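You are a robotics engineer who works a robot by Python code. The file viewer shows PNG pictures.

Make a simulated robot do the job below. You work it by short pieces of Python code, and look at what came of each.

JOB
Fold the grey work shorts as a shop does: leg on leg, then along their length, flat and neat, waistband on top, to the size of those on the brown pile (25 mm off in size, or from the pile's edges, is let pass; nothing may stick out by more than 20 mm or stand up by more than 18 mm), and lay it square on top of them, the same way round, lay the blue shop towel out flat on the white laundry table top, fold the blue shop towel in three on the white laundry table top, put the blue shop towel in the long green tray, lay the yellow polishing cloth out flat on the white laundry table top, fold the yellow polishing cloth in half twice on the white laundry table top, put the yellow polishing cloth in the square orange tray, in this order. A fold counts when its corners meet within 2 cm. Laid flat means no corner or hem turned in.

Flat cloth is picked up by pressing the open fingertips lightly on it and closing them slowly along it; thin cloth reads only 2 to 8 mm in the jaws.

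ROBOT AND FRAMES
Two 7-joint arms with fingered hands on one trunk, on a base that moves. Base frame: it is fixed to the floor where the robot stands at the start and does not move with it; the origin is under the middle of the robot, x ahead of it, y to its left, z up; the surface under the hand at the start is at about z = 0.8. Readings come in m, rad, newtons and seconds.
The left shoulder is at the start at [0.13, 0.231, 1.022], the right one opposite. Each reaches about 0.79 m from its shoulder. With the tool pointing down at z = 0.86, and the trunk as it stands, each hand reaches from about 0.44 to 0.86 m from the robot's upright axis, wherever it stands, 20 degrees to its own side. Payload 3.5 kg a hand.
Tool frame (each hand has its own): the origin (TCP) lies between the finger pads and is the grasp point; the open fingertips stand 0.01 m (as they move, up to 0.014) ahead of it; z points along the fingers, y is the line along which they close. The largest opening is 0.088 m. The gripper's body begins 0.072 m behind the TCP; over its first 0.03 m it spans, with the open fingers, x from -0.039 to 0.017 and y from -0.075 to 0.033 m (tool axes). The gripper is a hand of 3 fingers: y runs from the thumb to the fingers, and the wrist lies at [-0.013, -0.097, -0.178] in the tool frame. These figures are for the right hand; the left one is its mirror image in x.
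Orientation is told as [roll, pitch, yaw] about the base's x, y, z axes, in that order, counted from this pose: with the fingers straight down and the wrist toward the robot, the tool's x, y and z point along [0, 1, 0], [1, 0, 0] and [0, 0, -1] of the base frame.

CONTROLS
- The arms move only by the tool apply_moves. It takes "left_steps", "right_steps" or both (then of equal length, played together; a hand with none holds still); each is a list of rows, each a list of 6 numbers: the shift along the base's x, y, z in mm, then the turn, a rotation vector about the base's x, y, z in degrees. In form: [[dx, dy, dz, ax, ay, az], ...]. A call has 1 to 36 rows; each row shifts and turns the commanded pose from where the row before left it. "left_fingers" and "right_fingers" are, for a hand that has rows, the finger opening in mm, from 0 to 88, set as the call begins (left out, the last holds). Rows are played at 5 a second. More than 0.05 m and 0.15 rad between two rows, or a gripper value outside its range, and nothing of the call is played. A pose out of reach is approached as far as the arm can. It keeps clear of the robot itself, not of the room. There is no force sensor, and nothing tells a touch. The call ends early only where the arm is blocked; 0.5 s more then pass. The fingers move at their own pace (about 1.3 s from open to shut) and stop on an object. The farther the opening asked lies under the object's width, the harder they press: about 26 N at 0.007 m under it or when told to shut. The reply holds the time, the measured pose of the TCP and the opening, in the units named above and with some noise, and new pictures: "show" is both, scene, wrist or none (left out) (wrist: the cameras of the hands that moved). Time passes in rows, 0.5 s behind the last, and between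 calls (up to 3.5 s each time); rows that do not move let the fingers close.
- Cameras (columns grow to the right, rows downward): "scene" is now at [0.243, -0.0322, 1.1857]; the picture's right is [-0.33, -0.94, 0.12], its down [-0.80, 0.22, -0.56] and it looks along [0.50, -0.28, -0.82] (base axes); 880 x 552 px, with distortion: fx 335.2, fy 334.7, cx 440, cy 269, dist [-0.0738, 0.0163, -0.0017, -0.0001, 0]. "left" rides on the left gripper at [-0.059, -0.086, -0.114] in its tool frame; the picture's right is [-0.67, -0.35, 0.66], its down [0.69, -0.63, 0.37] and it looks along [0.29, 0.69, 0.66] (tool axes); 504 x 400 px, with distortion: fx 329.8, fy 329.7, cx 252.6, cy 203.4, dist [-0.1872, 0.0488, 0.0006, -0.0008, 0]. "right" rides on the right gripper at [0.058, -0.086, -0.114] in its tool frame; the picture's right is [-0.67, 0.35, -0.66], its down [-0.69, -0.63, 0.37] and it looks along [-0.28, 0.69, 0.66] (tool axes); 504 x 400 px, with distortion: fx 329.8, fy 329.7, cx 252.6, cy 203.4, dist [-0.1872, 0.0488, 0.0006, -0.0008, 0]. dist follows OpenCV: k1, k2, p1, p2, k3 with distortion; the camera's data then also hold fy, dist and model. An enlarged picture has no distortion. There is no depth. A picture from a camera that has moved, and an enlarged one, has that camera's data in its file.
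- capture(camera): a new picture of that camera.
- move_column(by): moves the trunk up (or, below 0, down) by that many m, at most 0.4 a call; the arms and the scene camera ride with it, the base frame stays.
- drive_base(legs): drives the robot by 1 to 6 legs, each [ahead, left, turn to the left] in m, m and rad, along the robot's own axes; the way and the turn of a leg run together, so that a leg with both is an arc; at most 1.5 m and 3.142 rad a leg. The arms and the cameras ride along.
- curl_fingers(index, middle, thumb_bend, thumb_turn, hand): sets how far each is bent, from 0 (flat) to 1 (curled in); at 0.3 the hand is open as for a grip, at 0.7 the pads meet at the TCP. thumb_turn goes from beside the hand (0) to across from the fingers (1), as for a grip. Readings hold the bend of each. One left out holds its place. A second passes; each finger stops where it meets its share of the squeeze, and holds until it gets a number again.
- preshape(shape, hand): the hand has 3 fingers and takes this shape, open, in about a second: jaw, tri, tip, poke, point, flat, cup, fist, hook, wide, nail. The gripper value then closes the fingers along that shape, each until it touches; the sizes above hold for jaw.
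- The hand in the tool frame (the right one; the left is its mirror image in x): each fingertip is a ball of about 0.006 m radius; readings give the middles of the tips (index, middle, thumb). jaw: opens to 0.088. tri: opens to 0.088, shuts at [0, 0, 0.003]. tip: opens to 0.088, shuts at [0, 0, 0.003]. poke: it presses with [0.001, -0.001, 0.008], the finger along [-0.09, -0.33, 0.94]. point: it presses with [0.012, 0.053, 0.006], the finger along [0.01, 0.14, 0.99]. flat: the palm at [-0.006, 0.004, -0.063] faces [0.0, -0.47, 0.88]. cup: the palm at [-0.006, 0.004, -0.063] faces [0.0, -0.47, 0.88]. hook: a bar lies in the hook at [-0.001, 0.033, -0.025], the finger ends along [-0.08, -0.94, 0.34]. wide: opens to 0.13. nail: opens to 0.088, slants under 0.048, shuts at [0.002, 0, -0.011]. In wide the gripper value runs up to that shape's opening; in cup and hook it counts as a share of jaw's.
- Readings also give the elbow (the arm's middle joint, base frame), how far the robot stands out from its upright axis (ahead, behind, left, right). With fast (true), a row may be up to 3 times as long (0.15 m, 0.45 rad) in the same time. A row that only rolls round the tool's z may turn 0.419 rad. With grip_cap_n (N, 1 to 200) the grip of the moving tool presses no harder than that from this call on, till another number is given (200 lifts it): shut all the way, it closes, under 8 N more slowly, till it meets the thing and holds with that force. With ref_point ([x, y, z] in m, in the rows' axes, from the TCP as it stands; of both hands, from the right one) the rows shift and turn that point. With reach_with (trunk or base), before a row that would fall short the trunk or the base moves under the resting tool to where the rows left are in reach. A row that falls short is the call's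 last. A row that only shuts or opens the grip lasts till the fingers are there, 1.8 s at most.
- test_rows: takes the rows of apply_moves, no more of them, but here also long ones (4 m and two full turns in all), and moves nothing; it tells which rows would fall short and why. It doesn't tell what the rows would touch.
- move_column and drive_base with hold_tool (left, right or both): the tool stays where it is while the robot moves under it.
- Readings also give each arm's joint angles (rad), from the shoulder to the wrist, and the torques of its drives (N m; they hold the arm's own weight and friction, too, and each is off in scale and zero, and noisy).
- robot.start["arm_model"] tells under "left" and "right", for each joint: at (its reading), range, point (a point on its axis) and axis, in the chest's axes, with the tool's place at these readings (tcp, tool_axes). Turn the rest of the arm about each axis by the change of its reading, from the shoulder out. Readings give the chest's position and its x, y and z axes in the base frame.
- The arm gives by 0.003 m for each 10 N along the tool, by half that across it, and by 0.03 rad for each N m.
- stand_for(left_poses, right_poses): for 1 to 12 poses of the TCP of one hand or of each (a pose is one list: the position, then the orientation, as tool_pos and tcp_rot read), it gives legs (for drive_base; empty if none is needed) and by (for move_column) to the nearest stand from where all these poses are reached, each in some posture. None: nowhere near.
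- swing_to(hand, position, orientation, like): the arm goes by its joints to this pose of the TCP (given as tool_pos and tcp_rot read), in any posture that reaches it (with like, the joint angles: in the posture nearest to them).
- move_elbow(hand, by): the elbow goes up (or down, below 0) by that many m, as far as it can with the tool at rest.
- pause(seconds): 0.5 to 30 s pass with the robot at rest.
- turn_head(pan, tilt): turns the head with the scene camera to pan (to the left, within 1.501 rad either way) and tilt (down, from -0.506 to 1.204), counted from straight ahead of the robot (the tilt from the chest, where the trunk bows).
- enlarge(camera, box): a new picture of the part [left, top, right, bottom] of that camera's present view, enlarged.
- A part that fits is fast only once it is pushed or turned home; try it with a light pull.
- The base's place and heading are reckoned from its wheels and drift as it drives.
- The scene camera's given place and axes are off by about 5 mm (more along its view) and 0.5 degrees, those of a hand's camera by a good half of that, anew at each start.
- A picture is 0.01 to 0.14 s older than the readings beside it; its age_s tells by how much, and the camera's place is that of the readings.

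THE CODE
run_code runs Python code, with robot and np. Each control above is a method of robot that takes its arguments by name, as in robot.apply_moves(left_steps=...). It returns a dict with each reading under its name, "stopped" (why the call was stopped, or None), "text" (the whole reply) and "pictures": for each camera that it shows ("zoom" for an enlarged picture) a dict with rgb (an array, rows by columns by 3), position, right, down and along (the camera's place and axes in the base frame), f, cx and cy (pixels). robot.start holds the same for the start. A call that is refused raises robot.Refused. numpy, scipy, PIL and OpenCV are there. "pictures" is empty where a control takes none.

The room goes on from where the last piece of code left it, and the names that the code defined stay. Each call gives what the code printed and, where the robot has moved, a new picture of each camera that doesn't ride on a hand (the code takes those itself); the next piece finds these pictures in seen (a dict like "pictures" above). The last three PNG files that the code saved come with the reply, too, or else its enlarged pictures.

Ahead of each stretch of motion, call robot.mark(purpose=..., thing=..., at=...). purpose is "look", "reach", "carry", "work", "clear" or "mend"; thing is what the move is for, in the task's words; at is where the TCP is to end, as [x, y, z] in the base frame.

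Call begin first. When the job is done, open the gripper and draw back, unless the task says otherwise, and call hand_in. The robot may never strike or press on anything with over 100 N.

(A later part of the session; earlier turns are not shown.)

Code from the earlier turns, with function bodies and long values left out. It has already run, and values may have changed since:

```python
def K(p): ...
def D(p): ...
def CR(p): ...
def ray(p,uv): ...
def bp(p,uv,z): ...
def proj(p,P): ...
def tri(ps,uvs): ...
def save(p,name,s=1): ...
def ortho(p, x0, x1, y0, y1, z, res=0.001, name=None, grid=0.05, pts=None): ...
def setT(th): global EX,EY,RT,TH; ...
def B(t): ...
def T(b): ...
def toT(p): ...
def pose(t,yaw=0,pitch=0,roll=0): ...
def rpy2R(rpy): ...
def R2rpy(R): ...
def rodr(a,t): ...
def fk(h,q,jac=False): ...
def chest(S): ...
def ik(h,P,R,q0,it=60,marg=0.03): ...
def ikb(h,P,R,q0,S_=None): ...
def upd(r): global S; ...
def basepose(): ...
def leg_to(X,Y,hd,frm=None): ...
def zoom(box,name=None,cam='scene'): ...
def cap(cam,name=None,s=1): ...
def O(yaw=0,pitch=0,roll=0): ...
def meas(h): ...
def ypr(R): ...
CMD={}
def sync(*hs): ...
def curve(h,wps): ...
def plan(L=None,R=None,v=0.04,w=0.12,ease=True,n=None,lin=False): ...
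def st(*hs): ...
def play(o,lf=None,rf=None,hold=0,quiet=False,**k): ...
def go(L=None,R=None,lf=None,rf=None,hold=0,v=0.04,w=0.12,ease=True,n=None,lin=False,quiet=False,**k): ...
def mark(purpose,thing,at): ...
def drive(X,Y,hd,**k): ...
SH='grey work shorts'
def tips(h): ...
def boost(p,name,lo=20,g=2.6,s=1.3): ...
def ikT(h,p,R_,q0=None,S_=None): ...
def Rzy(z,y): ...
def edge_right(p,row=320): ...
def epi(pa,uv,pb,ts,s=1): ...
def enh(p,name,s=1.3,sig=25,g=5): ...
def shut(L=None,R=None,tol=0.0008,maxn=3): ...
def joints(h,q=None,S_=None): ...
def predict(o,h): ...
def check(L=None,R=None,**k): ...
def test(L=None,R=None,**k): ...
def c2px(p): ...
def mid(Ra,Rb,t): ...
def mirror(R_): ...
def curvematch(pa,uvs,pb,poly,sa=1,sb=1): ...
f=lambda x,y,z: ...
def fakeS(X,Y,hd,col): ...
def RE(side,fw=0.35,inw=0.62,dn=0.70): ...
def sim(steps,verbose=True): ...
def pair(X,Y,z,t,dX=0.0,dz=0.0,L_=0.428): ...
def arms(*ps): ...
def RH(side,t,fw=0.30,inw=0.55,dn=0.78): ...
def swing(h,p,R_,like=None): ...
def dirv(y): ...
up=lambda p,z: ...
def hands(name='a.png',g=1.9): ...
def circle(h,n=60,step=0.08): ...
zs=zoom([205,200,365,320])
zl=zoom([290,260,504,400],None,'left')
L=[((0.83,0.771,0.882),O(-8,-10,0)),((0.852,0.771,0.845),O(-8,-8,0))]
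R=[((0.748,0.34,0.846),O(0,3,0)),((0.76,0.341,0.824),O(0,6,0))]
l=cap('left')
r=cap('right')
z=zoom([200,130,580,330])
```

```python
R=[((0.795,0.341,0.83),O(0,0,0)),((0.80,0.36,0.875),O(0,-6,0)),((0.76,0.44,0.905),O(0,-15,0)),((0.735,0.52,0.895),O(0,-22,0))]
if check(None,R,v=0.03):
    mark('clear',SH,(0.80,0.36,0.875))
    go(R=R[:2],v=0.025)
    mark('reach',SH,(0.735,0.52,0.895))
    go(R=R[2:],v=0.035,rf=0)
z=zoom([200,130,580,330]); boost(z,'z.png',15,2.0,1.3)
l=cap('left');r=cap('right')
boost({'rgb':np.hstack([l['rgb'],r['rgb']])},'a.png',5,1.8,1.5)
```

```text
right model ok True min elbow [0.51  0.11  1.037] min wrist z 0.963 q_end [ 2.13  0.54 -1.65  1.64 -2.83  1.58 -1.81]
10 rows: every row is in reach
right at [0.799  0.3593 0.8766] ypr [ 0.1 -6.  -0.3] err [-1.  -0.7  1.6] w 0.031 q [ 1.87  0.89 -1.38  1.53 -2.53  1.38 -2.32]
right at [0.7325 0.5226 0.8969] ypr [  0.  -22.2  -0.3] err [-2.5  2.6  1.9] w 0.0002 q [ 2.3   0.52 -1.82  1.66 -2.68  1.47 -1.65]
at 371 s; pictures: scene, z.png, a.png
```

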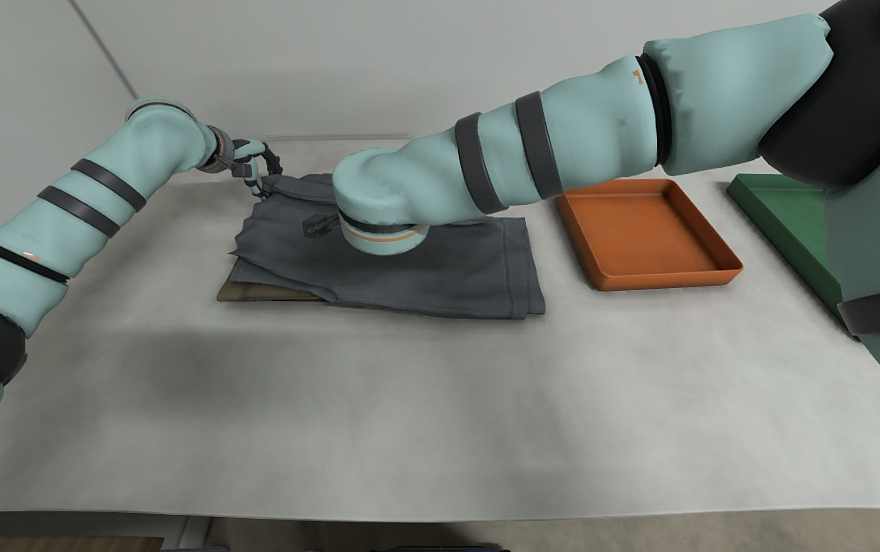

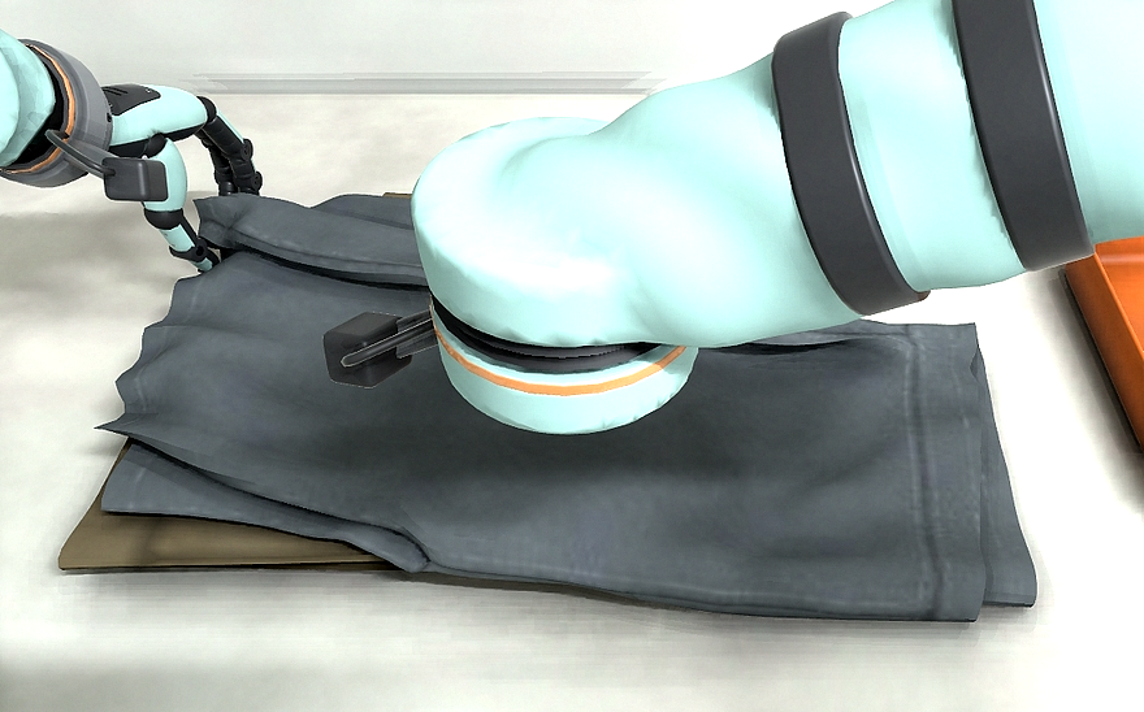

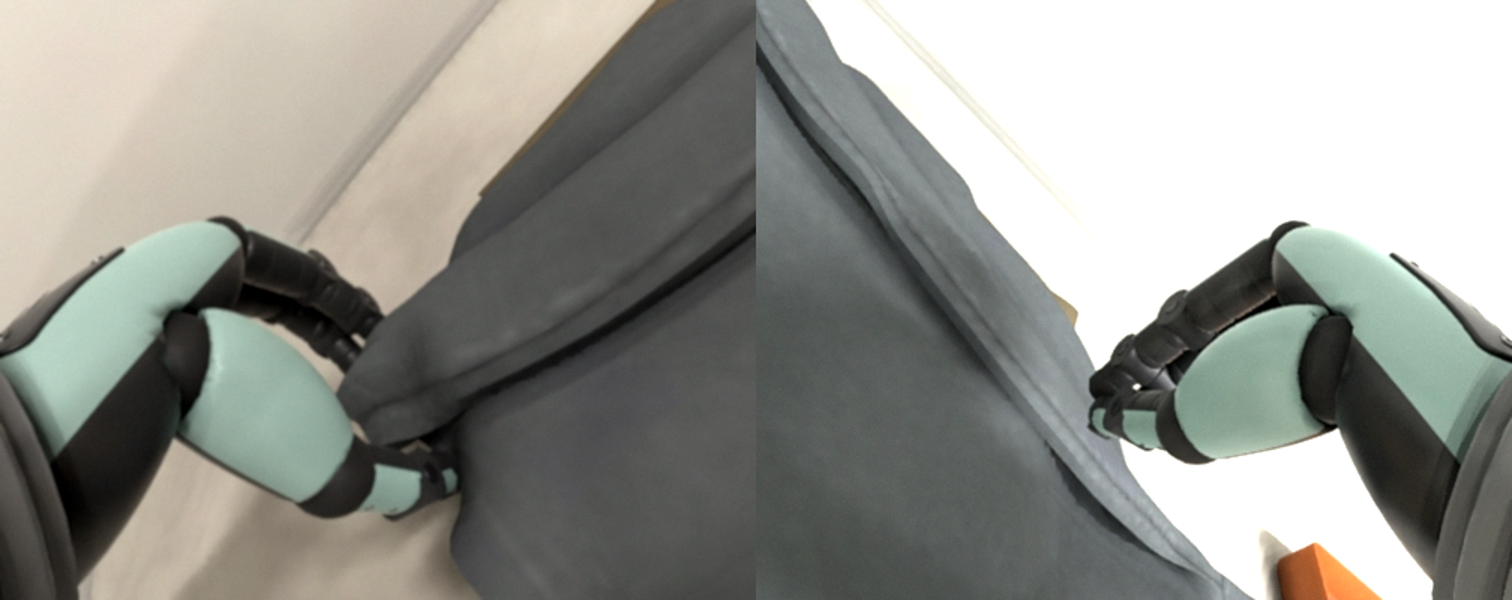

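```python
er=np.array([(757,62),(780,92),(830,150),(870,205),(905,245),(945,300),(990,365),(1045,440),(1075,475),(1120,522),(1170,560)],float); er[:,0]-=756; er/=1.5
for u in er: print(u.round(),bp(r,u,0.83).round(3),bp(r,u,0.845).round(3))
# scene rays of the same edge from the picture before (zoom box 200,130,580,330)
es=np.array([(235,245),(300,272),(380,295),(440,302),(500,320),(600,345),(670,358),(720,365),(790,364),(860,348)],float)/1.3
for u in es: print(u.round(),bp(z,u,0.83).round(3),bp(z,u,0.845).round(3))
```

```text
[ 1. 41.] [0.83  0.725 0.83 ] [0.806 0.71  0.845]
[16. 61.] [0.826 0.705 0.83 ] [0.802 0.692 0.845]
[ 49. 100.] [0.821 0.666 0.83 ] [0.798 0.657 0.845]
[ 76. 137.] [0.812 0.632 0.83 ] [0.79  0.627 0.845]
[ 99. 163.] [0.809 0.607 0.83 ] [0.787 0.605 0.845]
[126. 200.] [0.799 0.577 0.83 ] [0.779 0.577 0.845]
[156. 243.] [0.786 0.542 0.83 ] [0.767 0.547 0.845]
[193. 293.] [0.772 0.503 0.83 ] [0.754 0.512 0.845]
[213. 317.] [0.766 0.483 0.83 ] [0.749 0.493 0.845]
[243. 348.] [0.76  0.452 0.83 ] [0.744 0.466 0.845]
[276. 373.] [0.76  0.415 0.83 ] [0.744 0.433 0.845]
[181. 188.] [0.849 0.771 0.83 ] [0.829 0.759 0.845]
[231. 209.] [0.823 0.723 0.83 ] [0.804 0.713 0.845]
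[292. 227.] [0.802 0.67  0.83 ] [0.784 0.661 0.845]
[338. 232.] [0.796 0.633 0.83 ] [0.778 0.626 0.845]
[385. 246.] [0.78  0.596 0.83 ] [0.763 0.59  0.845]
[462. 265.] [0.759 0.536 0.83 ] [0.743 0.533 0.845]
[515. 275.] [0.749 0.497 0.83 ] [0.733 0.495 0.845]
[554. 281.] [0.743 0.469 0.83 ] [0.728 0.469 0.845]
[608. 280.] [0.744 0.43  0.83 ] [0.728 0.432 0.845]
[662. 268.] [0.757 0.391 0.83 ] [0.741 0.394 0.845]
at 371 s; pictures: none, as the robot has not moved
```

```python
R=[((0.742,0.54,0.849),O(0,-22,0)),((0.80,0.543,0.846),O(0,-22,0)),((0.86,0.543,0.847),O(0,-22,0)),((0.91,0.543,0.847),O(0,-22,0))]
L=[((0.855,0.765,0.852),O(-8,-10,0)),((0.88,0.762,0.853),O(-8,-14,0)),((0.91,0.762,0.85),O(-8,-18,0)),((0.94,0.762,0.847),O(-8,-20,0))]
if check(L,R,v=0.02):
    mark('work',SH,(0.91,0.543,0.847))
    go(L,R,v=0.02)
z=zoom([200,130,580,330]); boost(z,'z.png',15,2.0,1.3)
l=cap('left');r=cap('right')
boost({'rgb':np.hstack([l['rgb'],r['rgb']])},'a.png',5,1.8,1.5)
```

```text
left model ok True min elbow [0.486 0.846 0.951] min wrist z 0.951 q_end [ 1.48  0.76 -0.64  0.72  1.26 -0.81  0.22]
right model ok False min elbow [0.495 0.38  0.999] min wrist z 0.946 q_end [ 1.94 -0.03 -1.6   0.2  -2.35  0.81 -2.28]
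12 rows: right hand would fall short: row 11, 12 (row 11: the arm is stretched; short by 0.005 m and 0.0 rad; the last pose is in reach with the trunk moved by -0.05 m; with reach_with the robot looks for a place from which the rows are in reach)
at 371 s; pictures: scene, z.png, a.png
```

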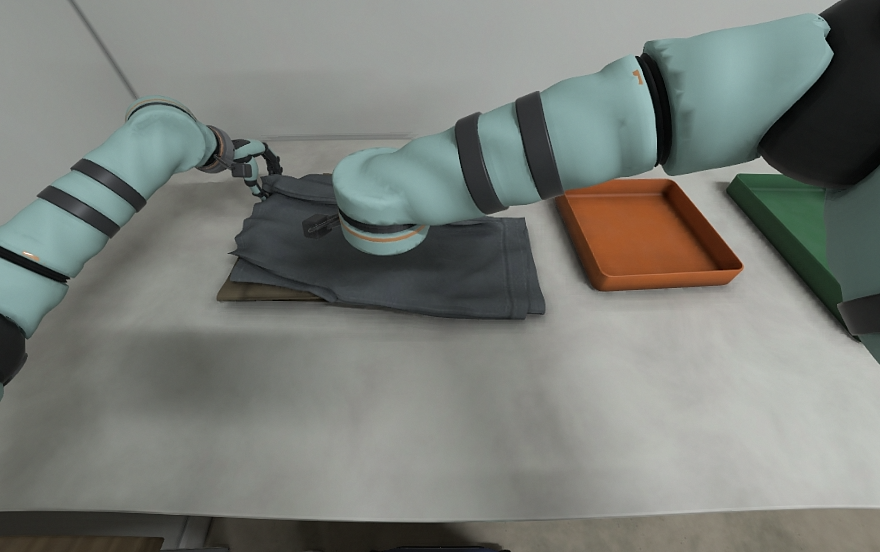

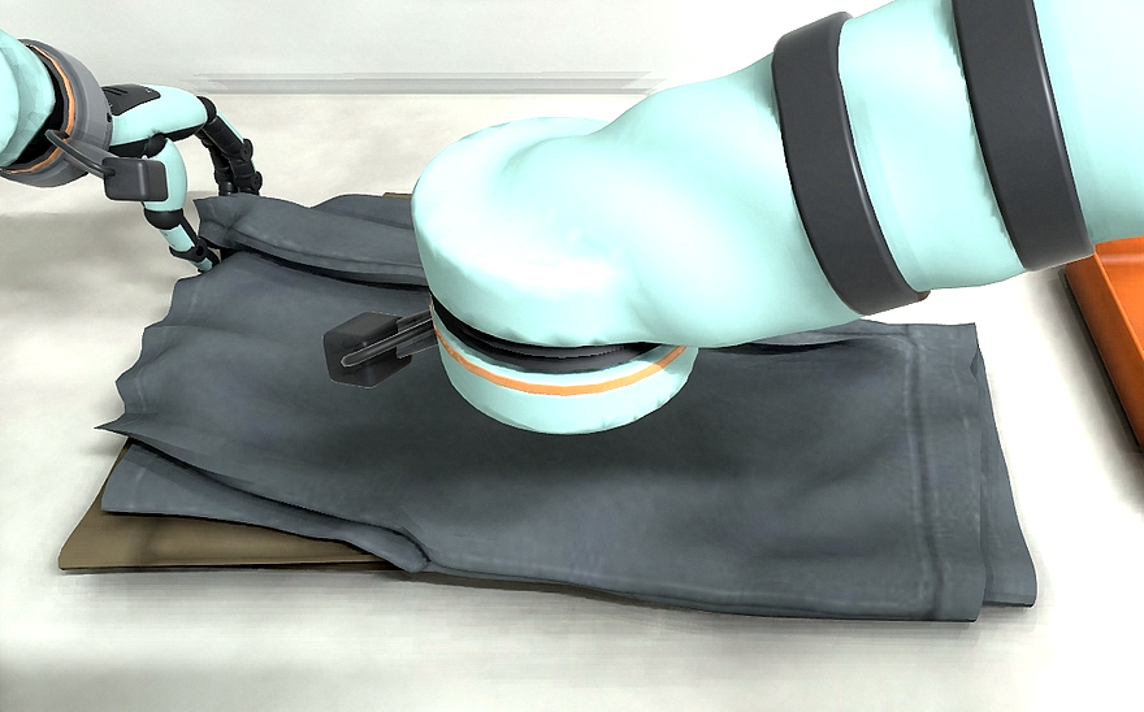

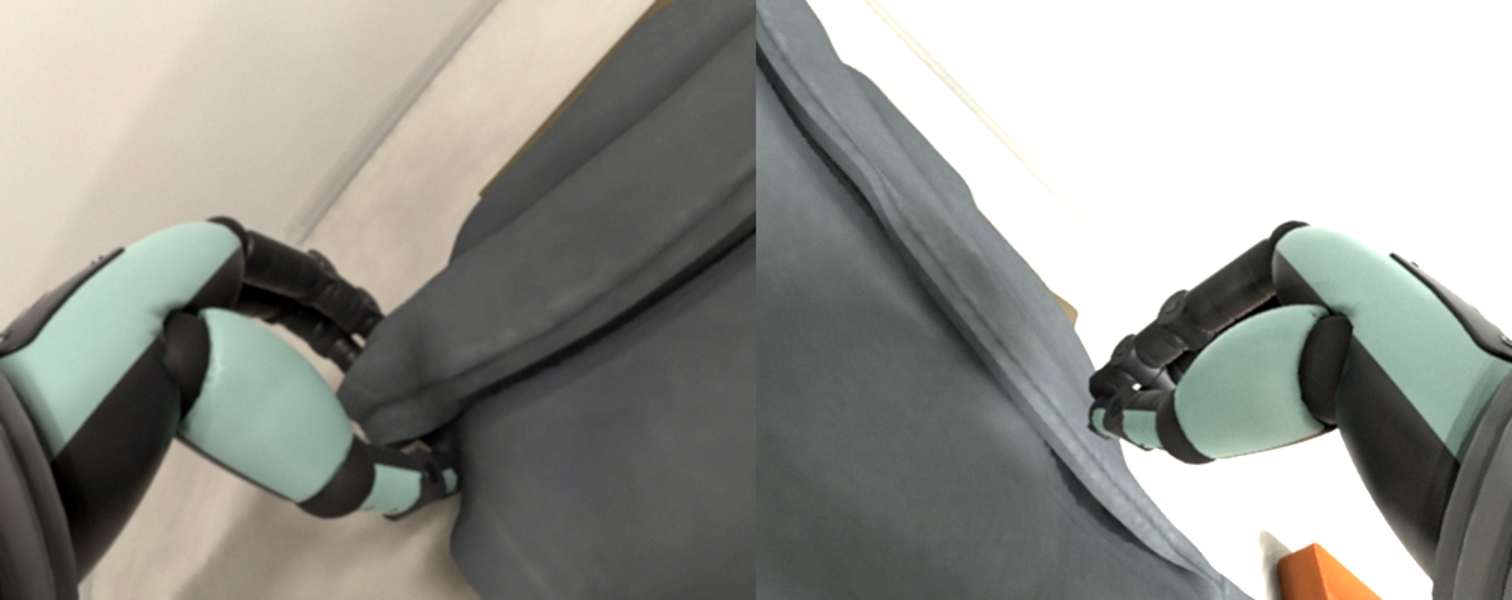

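```python
R=[((0.742,0.538,0.85),O(6,-23,0)),((0.80,0.538,0.847),O(12,-26,0)),((0.855,0.536,0.848),O(17,-29,0)),((0.903,0.534,0.848),O(20,-31,0))]
if check(L,R,v=0.02):
    mark('work',SH,(0.903,0.534,0.848))
    go(L,R,v=0.02)
    z=zoom([200,130,580,330]); boost(z,'z.png',15,2.0,1.3)
    l=cap('left');r=cap('right')
    boost({'rgb':np.hstack([l['rgb'],r['rgb']])},'a.png',5,1.8,1.5)
```

```text
left model ok True min elbow [0.486 0.846 0.951] min wrist z 0.951 q_end [ 1.48  0.76 -0.64  0.72  1.26 -0.81  0.22]
right model ok True min elbow [0.531 0.282 1.023] min wrist z 0.93 q_end [ 1.93  0.32 -1.75  0.78 -2.62  0.51 -1.83]
12 rows: every row is in reach
left at [0.9383 0.762  0.8467] ypr [ -8.3 -20.2   0.2] err [-1.7  0.  -0.3] w 0.0403 q [ 1.46  0.78 -0.63  0.78  1.24 -0.83  0.26]
right at [0.9011 0.5351 0.8507] ypr [ 20.2 -31.1   0.1] err [-1.9  1.1  2.7] w 0.0002 q [ 1.99  0.33 -1.86  0.83 -2.62  0.5  -1.7 ]
at 375 s; pictures: scene, z.png, a.png
```

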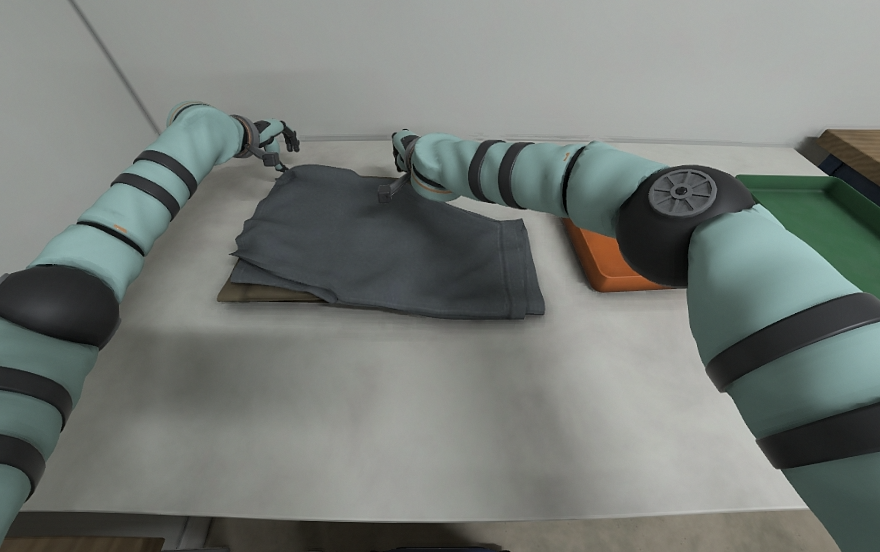

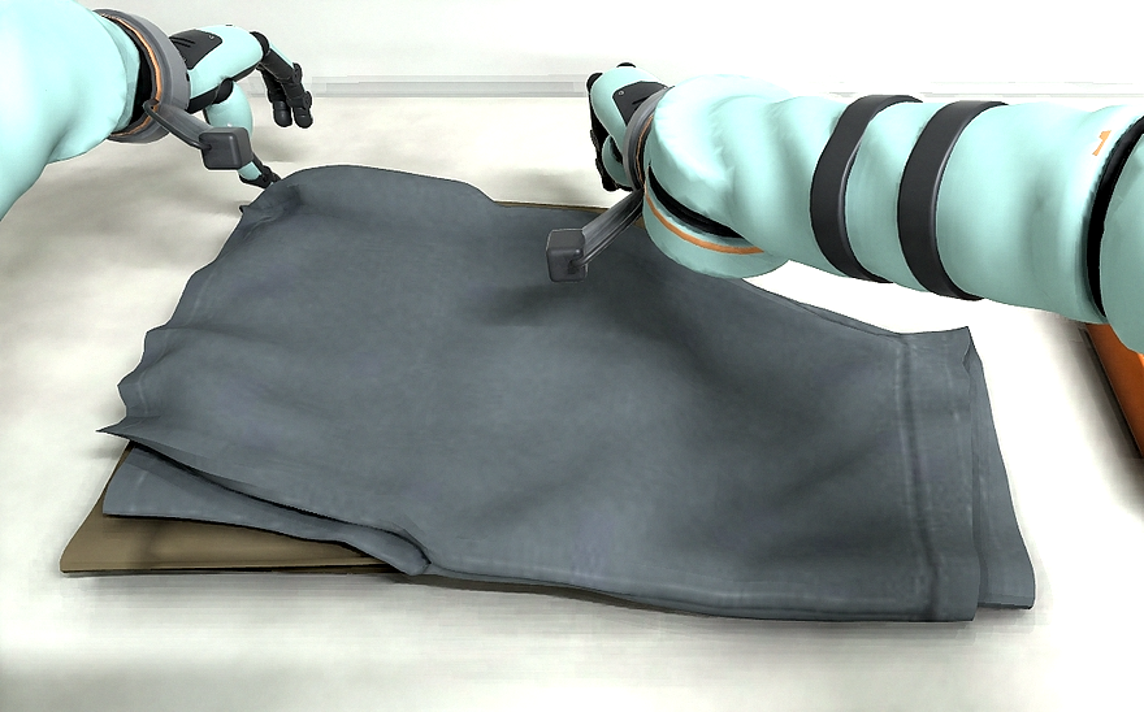

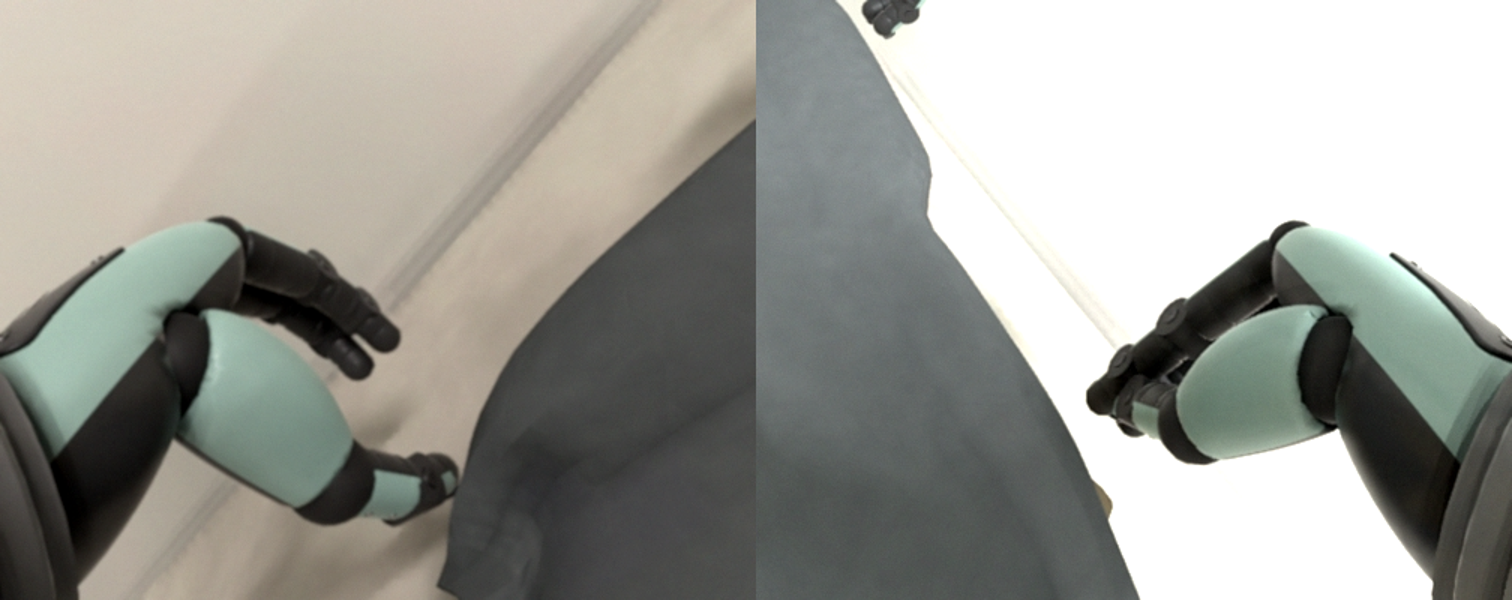

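```python
L=[((0.925,0.785,0.875),O(-8,-18,0)),((0.83,0.83,0.90),O(-12,-10,0)),((0.74,0.84,0.895),O(-15,-3,0))]
R=[((0.89,0.52,0.88),O(17,-28,0)),((0.83,0.42,0.91),O(8,-15,0)),((0.76,0.33,0.91),O(0,-3,0))]
if check(L,R,v=0.04):
    mark('clear',SH,(0.74,0.84,0.895))
    go(L,R,v=0.04,rf=48)
    z=zoom([200,130,580,330]); boost(z,'z.png',15,2.0,1.3)
    l=cap('left');r=cap('right')
    boost({'rgb':np.hstack([l['rgb'],r['rgb']])},'a.png',5,1.8,1.5)
    ps=cap('scene'); ortho(ps,0.53,0.98,0.22,0.87,0.83,0.0007,'o.png')
```

```text
left model ok True min elbow [0.505 0.811 0.961] min wrist z 0.951 q_end [ 1.1   1.39 -0.48  1.57  1.77 -1.34  0.53]
right model ok True min elbow [0.53  0.288 1.032] min wrist z 0.93 q_end [ 2.39  0.98 -2.06  1.68 -2.03  0.98 -2.07]
8 rows: every row is in reach
left at [0.7376 0.8367 0.8976] ypr [-14.9  -2.9  -0.1] err [-2.4 -3.3  2.6] w 0.0403 q [ 1.12  1.43 -0.51  1.61  1.79 -1.32  0.55]
right at [0.757  0.333  0.9102] ypr [-0.1 -3.1 -0. ] err [-3.   3.   0.2] w 0.047 q [ 2.4   1.   -2.05  1.71 -2.04  1.   -2.06]
at 377 s; pictures: scene, z.png, a.png, o.png
```

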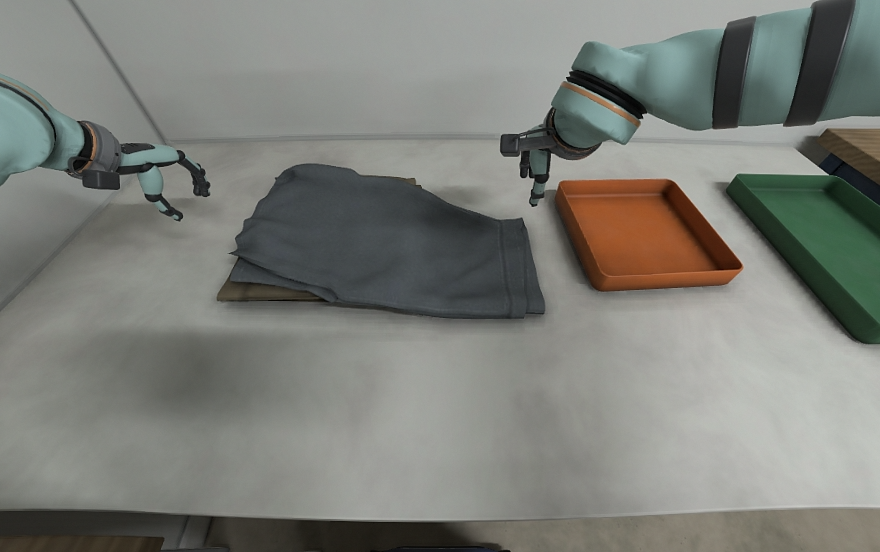

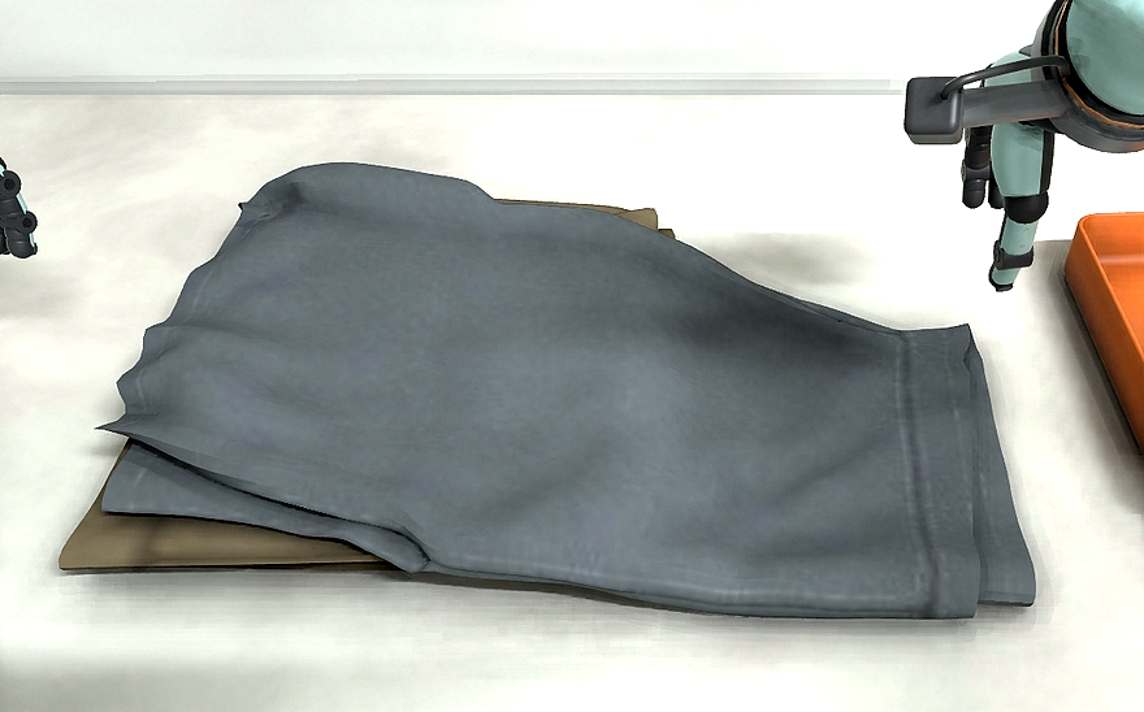

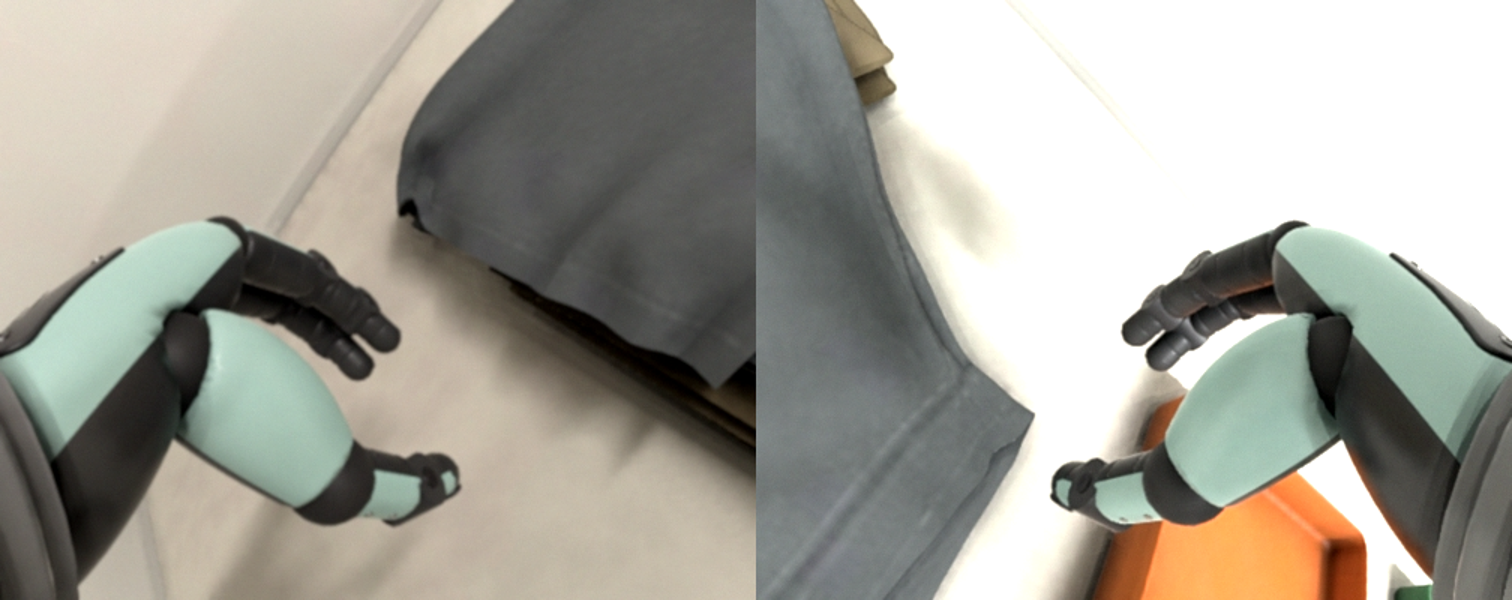

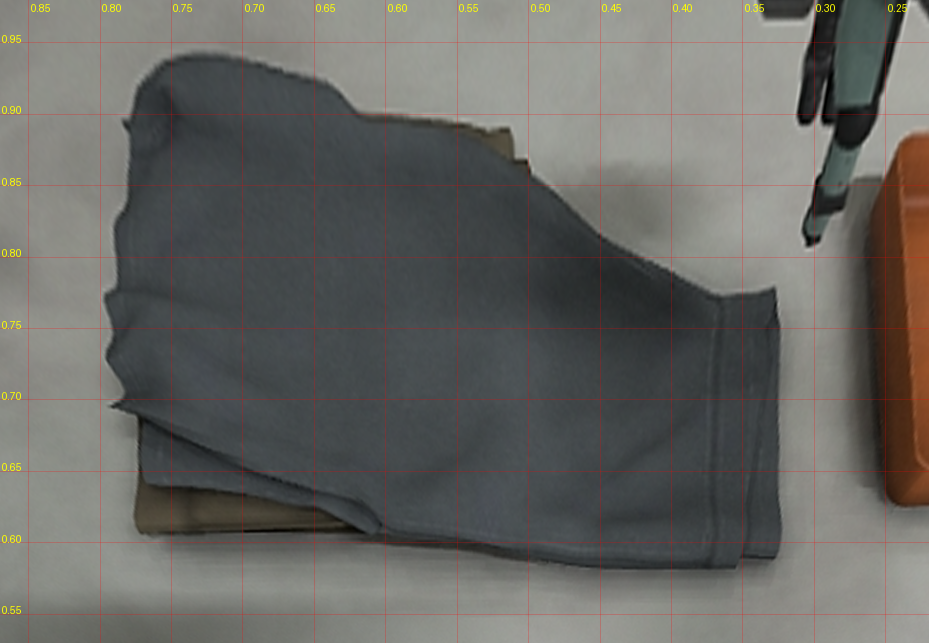

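```python
zl=zoom([240,60,380,200],None,'left'); boost(zl,'z2.png',10,2.4,1.6)
zi=zoom([364,160,504,300],None,'left'); boost(zi,'z3.png',10,2.4,1.6)
zs=zoom([215,155,365,305]); boost(zs,'z.png',15,2.4,1.5)
print('I2',tri([z,l],[np.array([96,428])/1.3,np.array([717,387])/1.5]))
print('H2',tri([z,l],[np.array([239,204])/1.3,np.array([400,213])/1.5]))
```

```text
I2 (array([0.6796, 0.7779, 0.8466]), [0.25241285431173566, 0.3522336483083157])
H2 (array([0.8818, 0.7768, 0.8365]), [1.4637961603944962, 1.284764979305604])
at 377 s; pictures: z2.png, z3.png, z.png
```

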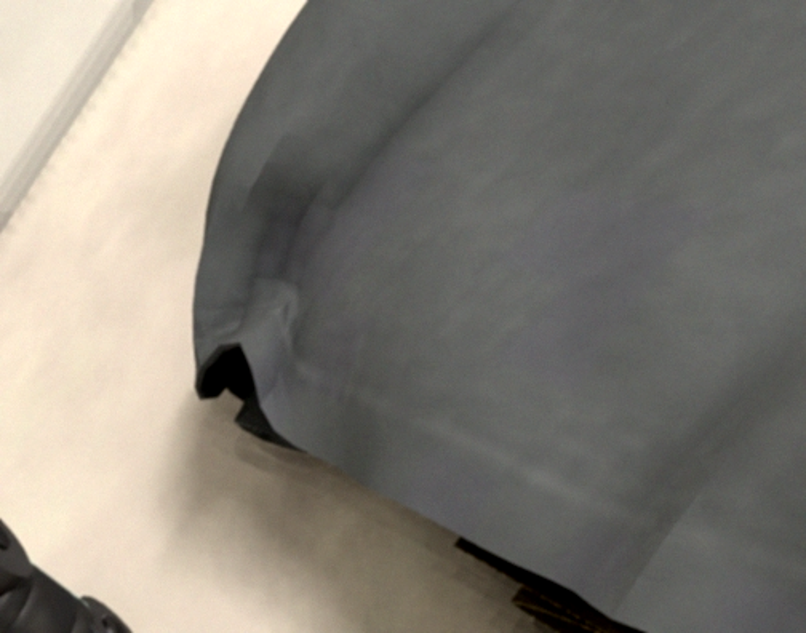

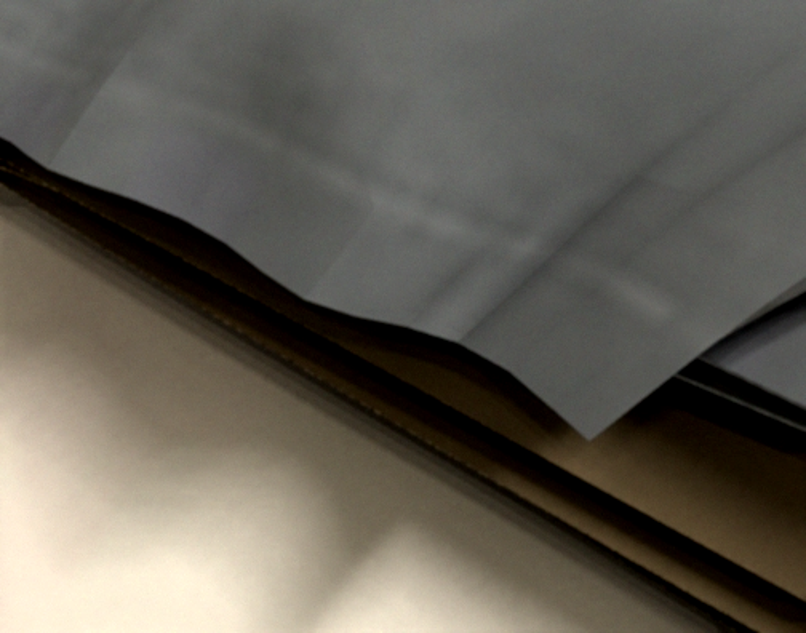

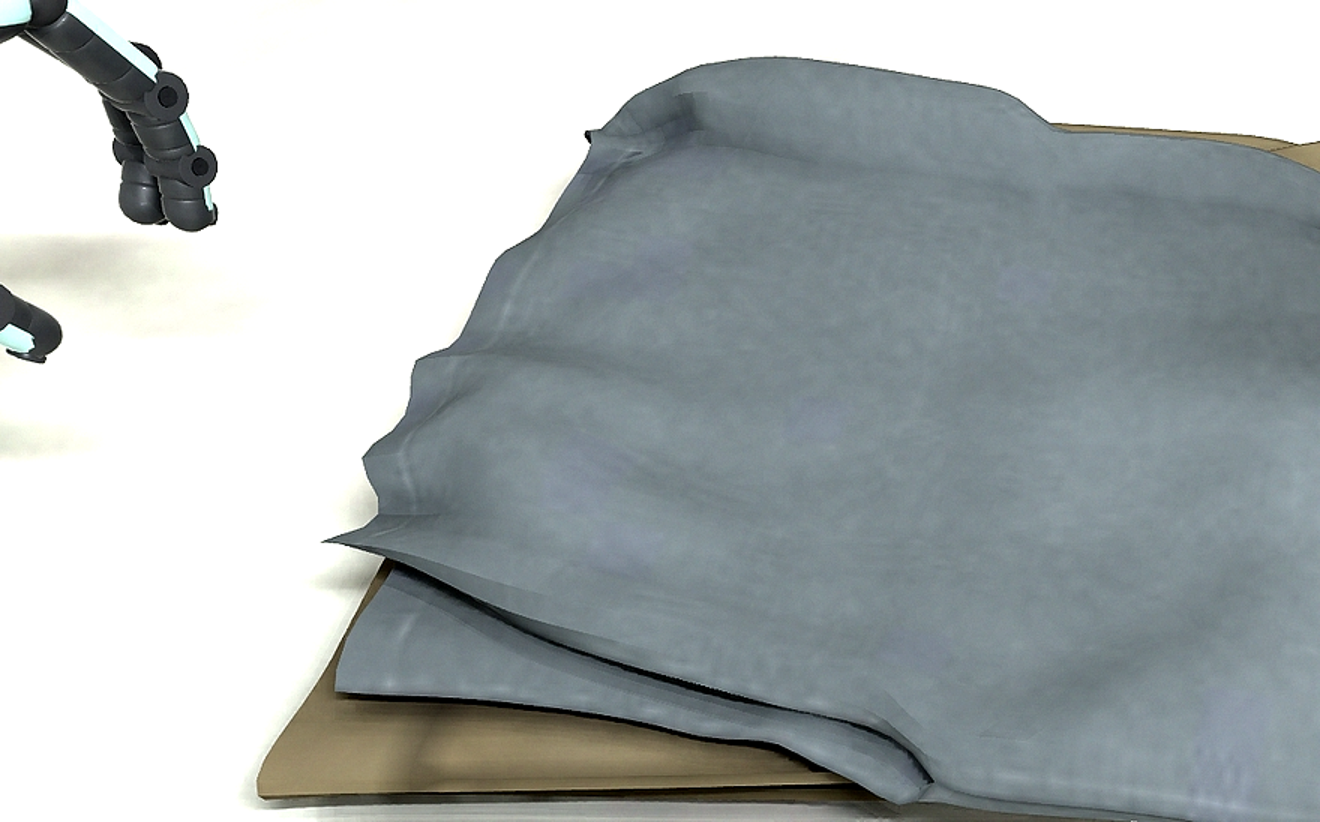

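```python
L=[((0.69,0.81,0.89),O(-12,-15,0)),((0.665,0.775,0.88),O(-8,-27,0))]
if check(L,None,v=0.03):
    mark('reach',SH,(0.665,0.775,0.88))
    go(L,v=0.03,lf=36)
    zl=zoom([230,130,450,330],None,'left'); boost(zl,'z2.png',10,2.4,2)
    zs=zoom([205,215,345,315]); boost(zs,'z.png',15,2.4,1.3)
    print(tips('left'))
```

```text
left model ok True min elbow [0.374 0.962 1.001] min wrist z 0.97 q_end [ 0.5   1.62 -0.22  2.24  0.83 -0.87  1.36]
5 rows: every row is in reach
left at [0.661  0.7735 0.882 ] ypr [ -8.3 -27.2  -0. ] err [-4.  -1.5  2. ] w 0.0369 q [ 0.44  1.65 -0.16  2.27  0.82 -0.85  1.4 ]
[[0.6828 0.7651 0.8896]
 [0.6853 0.779  0.8901]
 [0.6397 0.7762 0.8697]]
at 379 s; pictures: scene, z2.png, z.png
```

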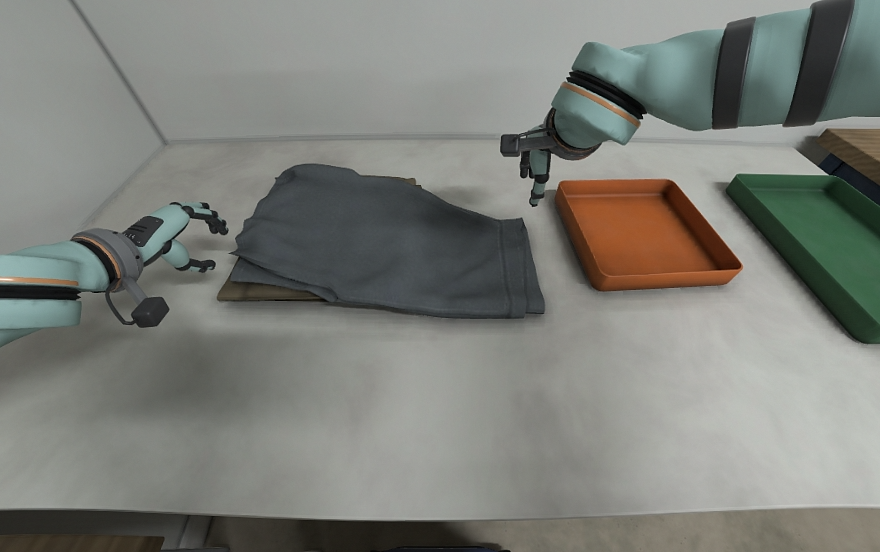

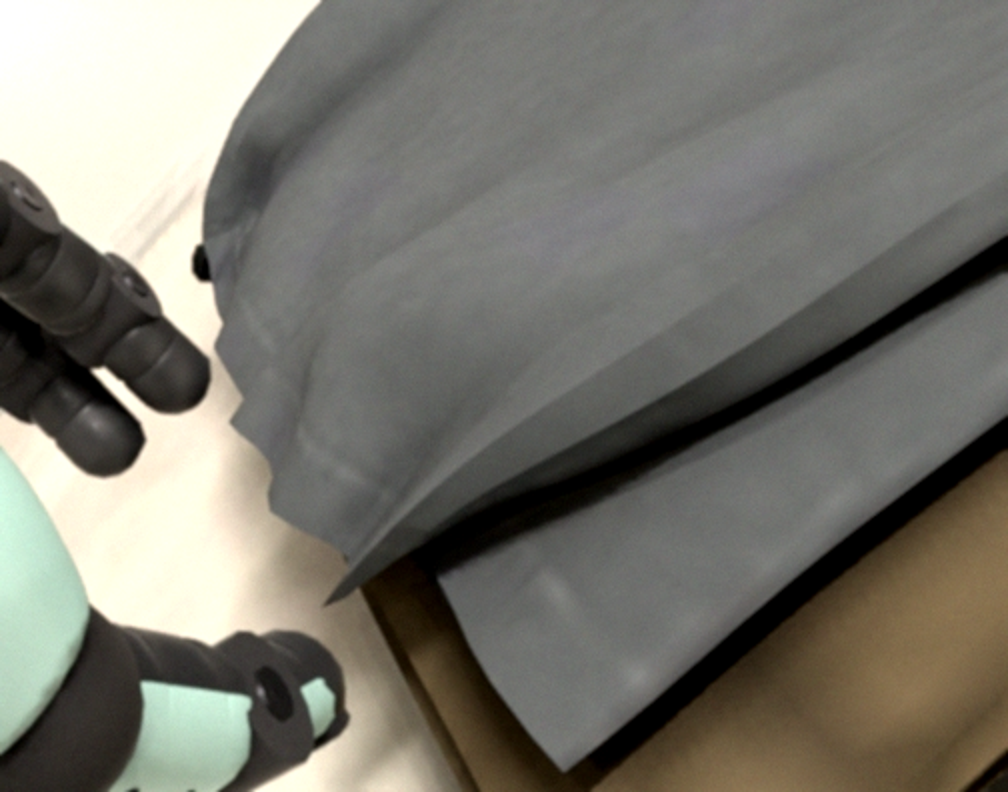

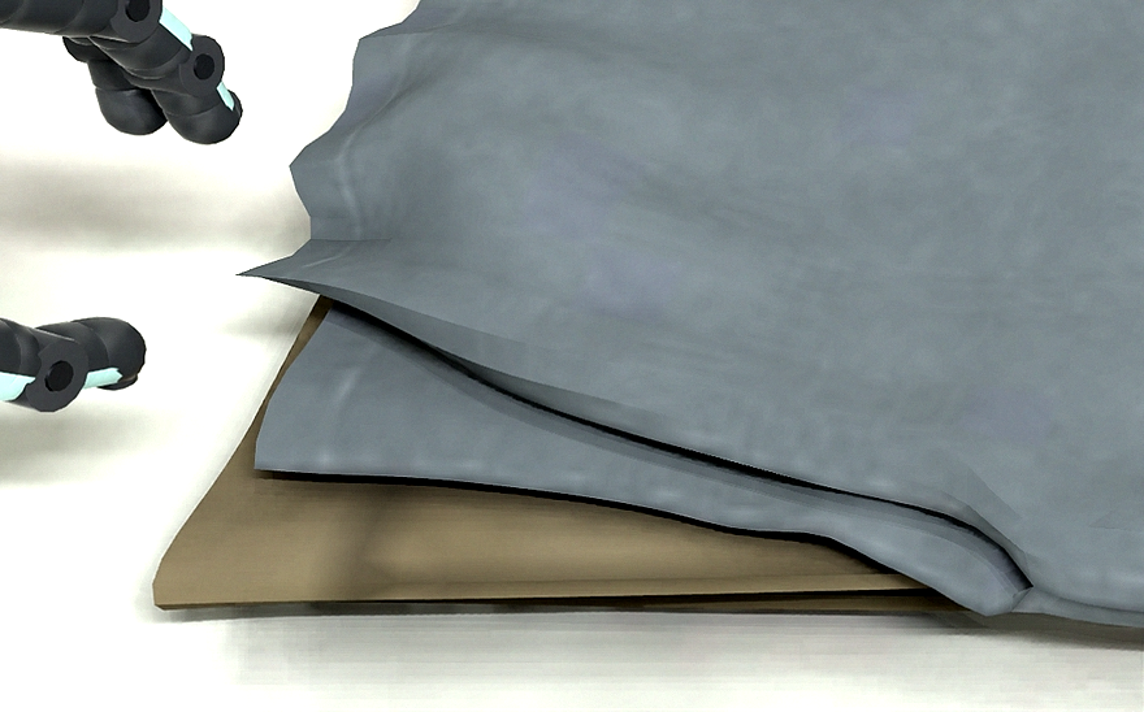

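```python
for n,a,b in [('I2',(237,274),(324,605)),('I1',(255,468),(565,771)),('valley',(311,240),(348,560)),('crest1',(290,166),(270,510)),('crest2',(358,40),(231,421)),('mark',(345,385),(555,592))]:
    X,e=tri([zs,zl],[np.array(a)/1.3,np.array(b)/2]); print(n,X.round(4),np.round(e,1))
curvematch(zs,[(300,288),(400,328),(480,372),(600,420)],zl,[(324,605),(380,572),(440,532),(520,497),(620,460),(720,415),(820,362),(920,300),(1005,248)],1.3,2)
```

```text
I2 [0.6783 0.7778 0.8477] [0.1 0.1]
I1 [0.6381 0.7641 0.8338] [1.  1.2]
valley [0.6974 0.7746 0.8382] [0.6 0.5]
crest1 [0.7096 0.7792 0.8486] [0.6 0.5]
crest2 [0.75   0.7798 0.8486] [1.  0.7]
mark [0.6562 0.7509 0.8383] [0.6 0.6]
(300, 288) [0.6771 0.7655 0.8449] err 0.6 [395. 562.]
(400, 328) [0.6682 0.7422 0.8422] err 0.6 [546. 488.]
(480, 372) [0.6581 0.7229 0.84  ] err 0.5 [697. 425.]
(600, 420) [0.6458 0.6943 0.8399] err 0.5 [937. 289.]
at 379 s; pictures: none, as the robot has not moved
```

```python
L=[((0.682,0.769,0.866),O(-8,-12,0)),((0.687,0.768,0.8445),O(-8,-6,0))]
if check(L,None,v=[0.02,0.01]):
    mark('reach',SH,(0.687,0.768,0.8445))
    go(L,v=[0.02,0.01])
    zl=zoom([200,180,400,380],None,'left'); boost(zl,'z2.png',10,2.4,2)
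    zs=zoom([195,205,335,305]); boost(zs,'z.png',15,2.4,1.3)
    print(tips('left'))
```

```text
left model ok True min elbow [0.349 0.974 0.992] min wrist z 0.97 q_end [ 0.97  1.45 -0.57  2.    1.4  -1.23  1.08]
6 rows: every row is in reach
left at [0.6852 0.7683 0.8453] ypr [-7.9 -6.4 -0.1] err [-1.8  0.3  0.8] w 0.0351 q [ 0.94  1.47 -0.53  2.03  1.4  -1.23  1.09]
[[0.7082 0.7599 0.8444]
 [0.7108 0.7738 0.8446]
 [0.6608 0.7718 0.839 ]]
at 381 s; pictures: scene, z2.png, z.png
```

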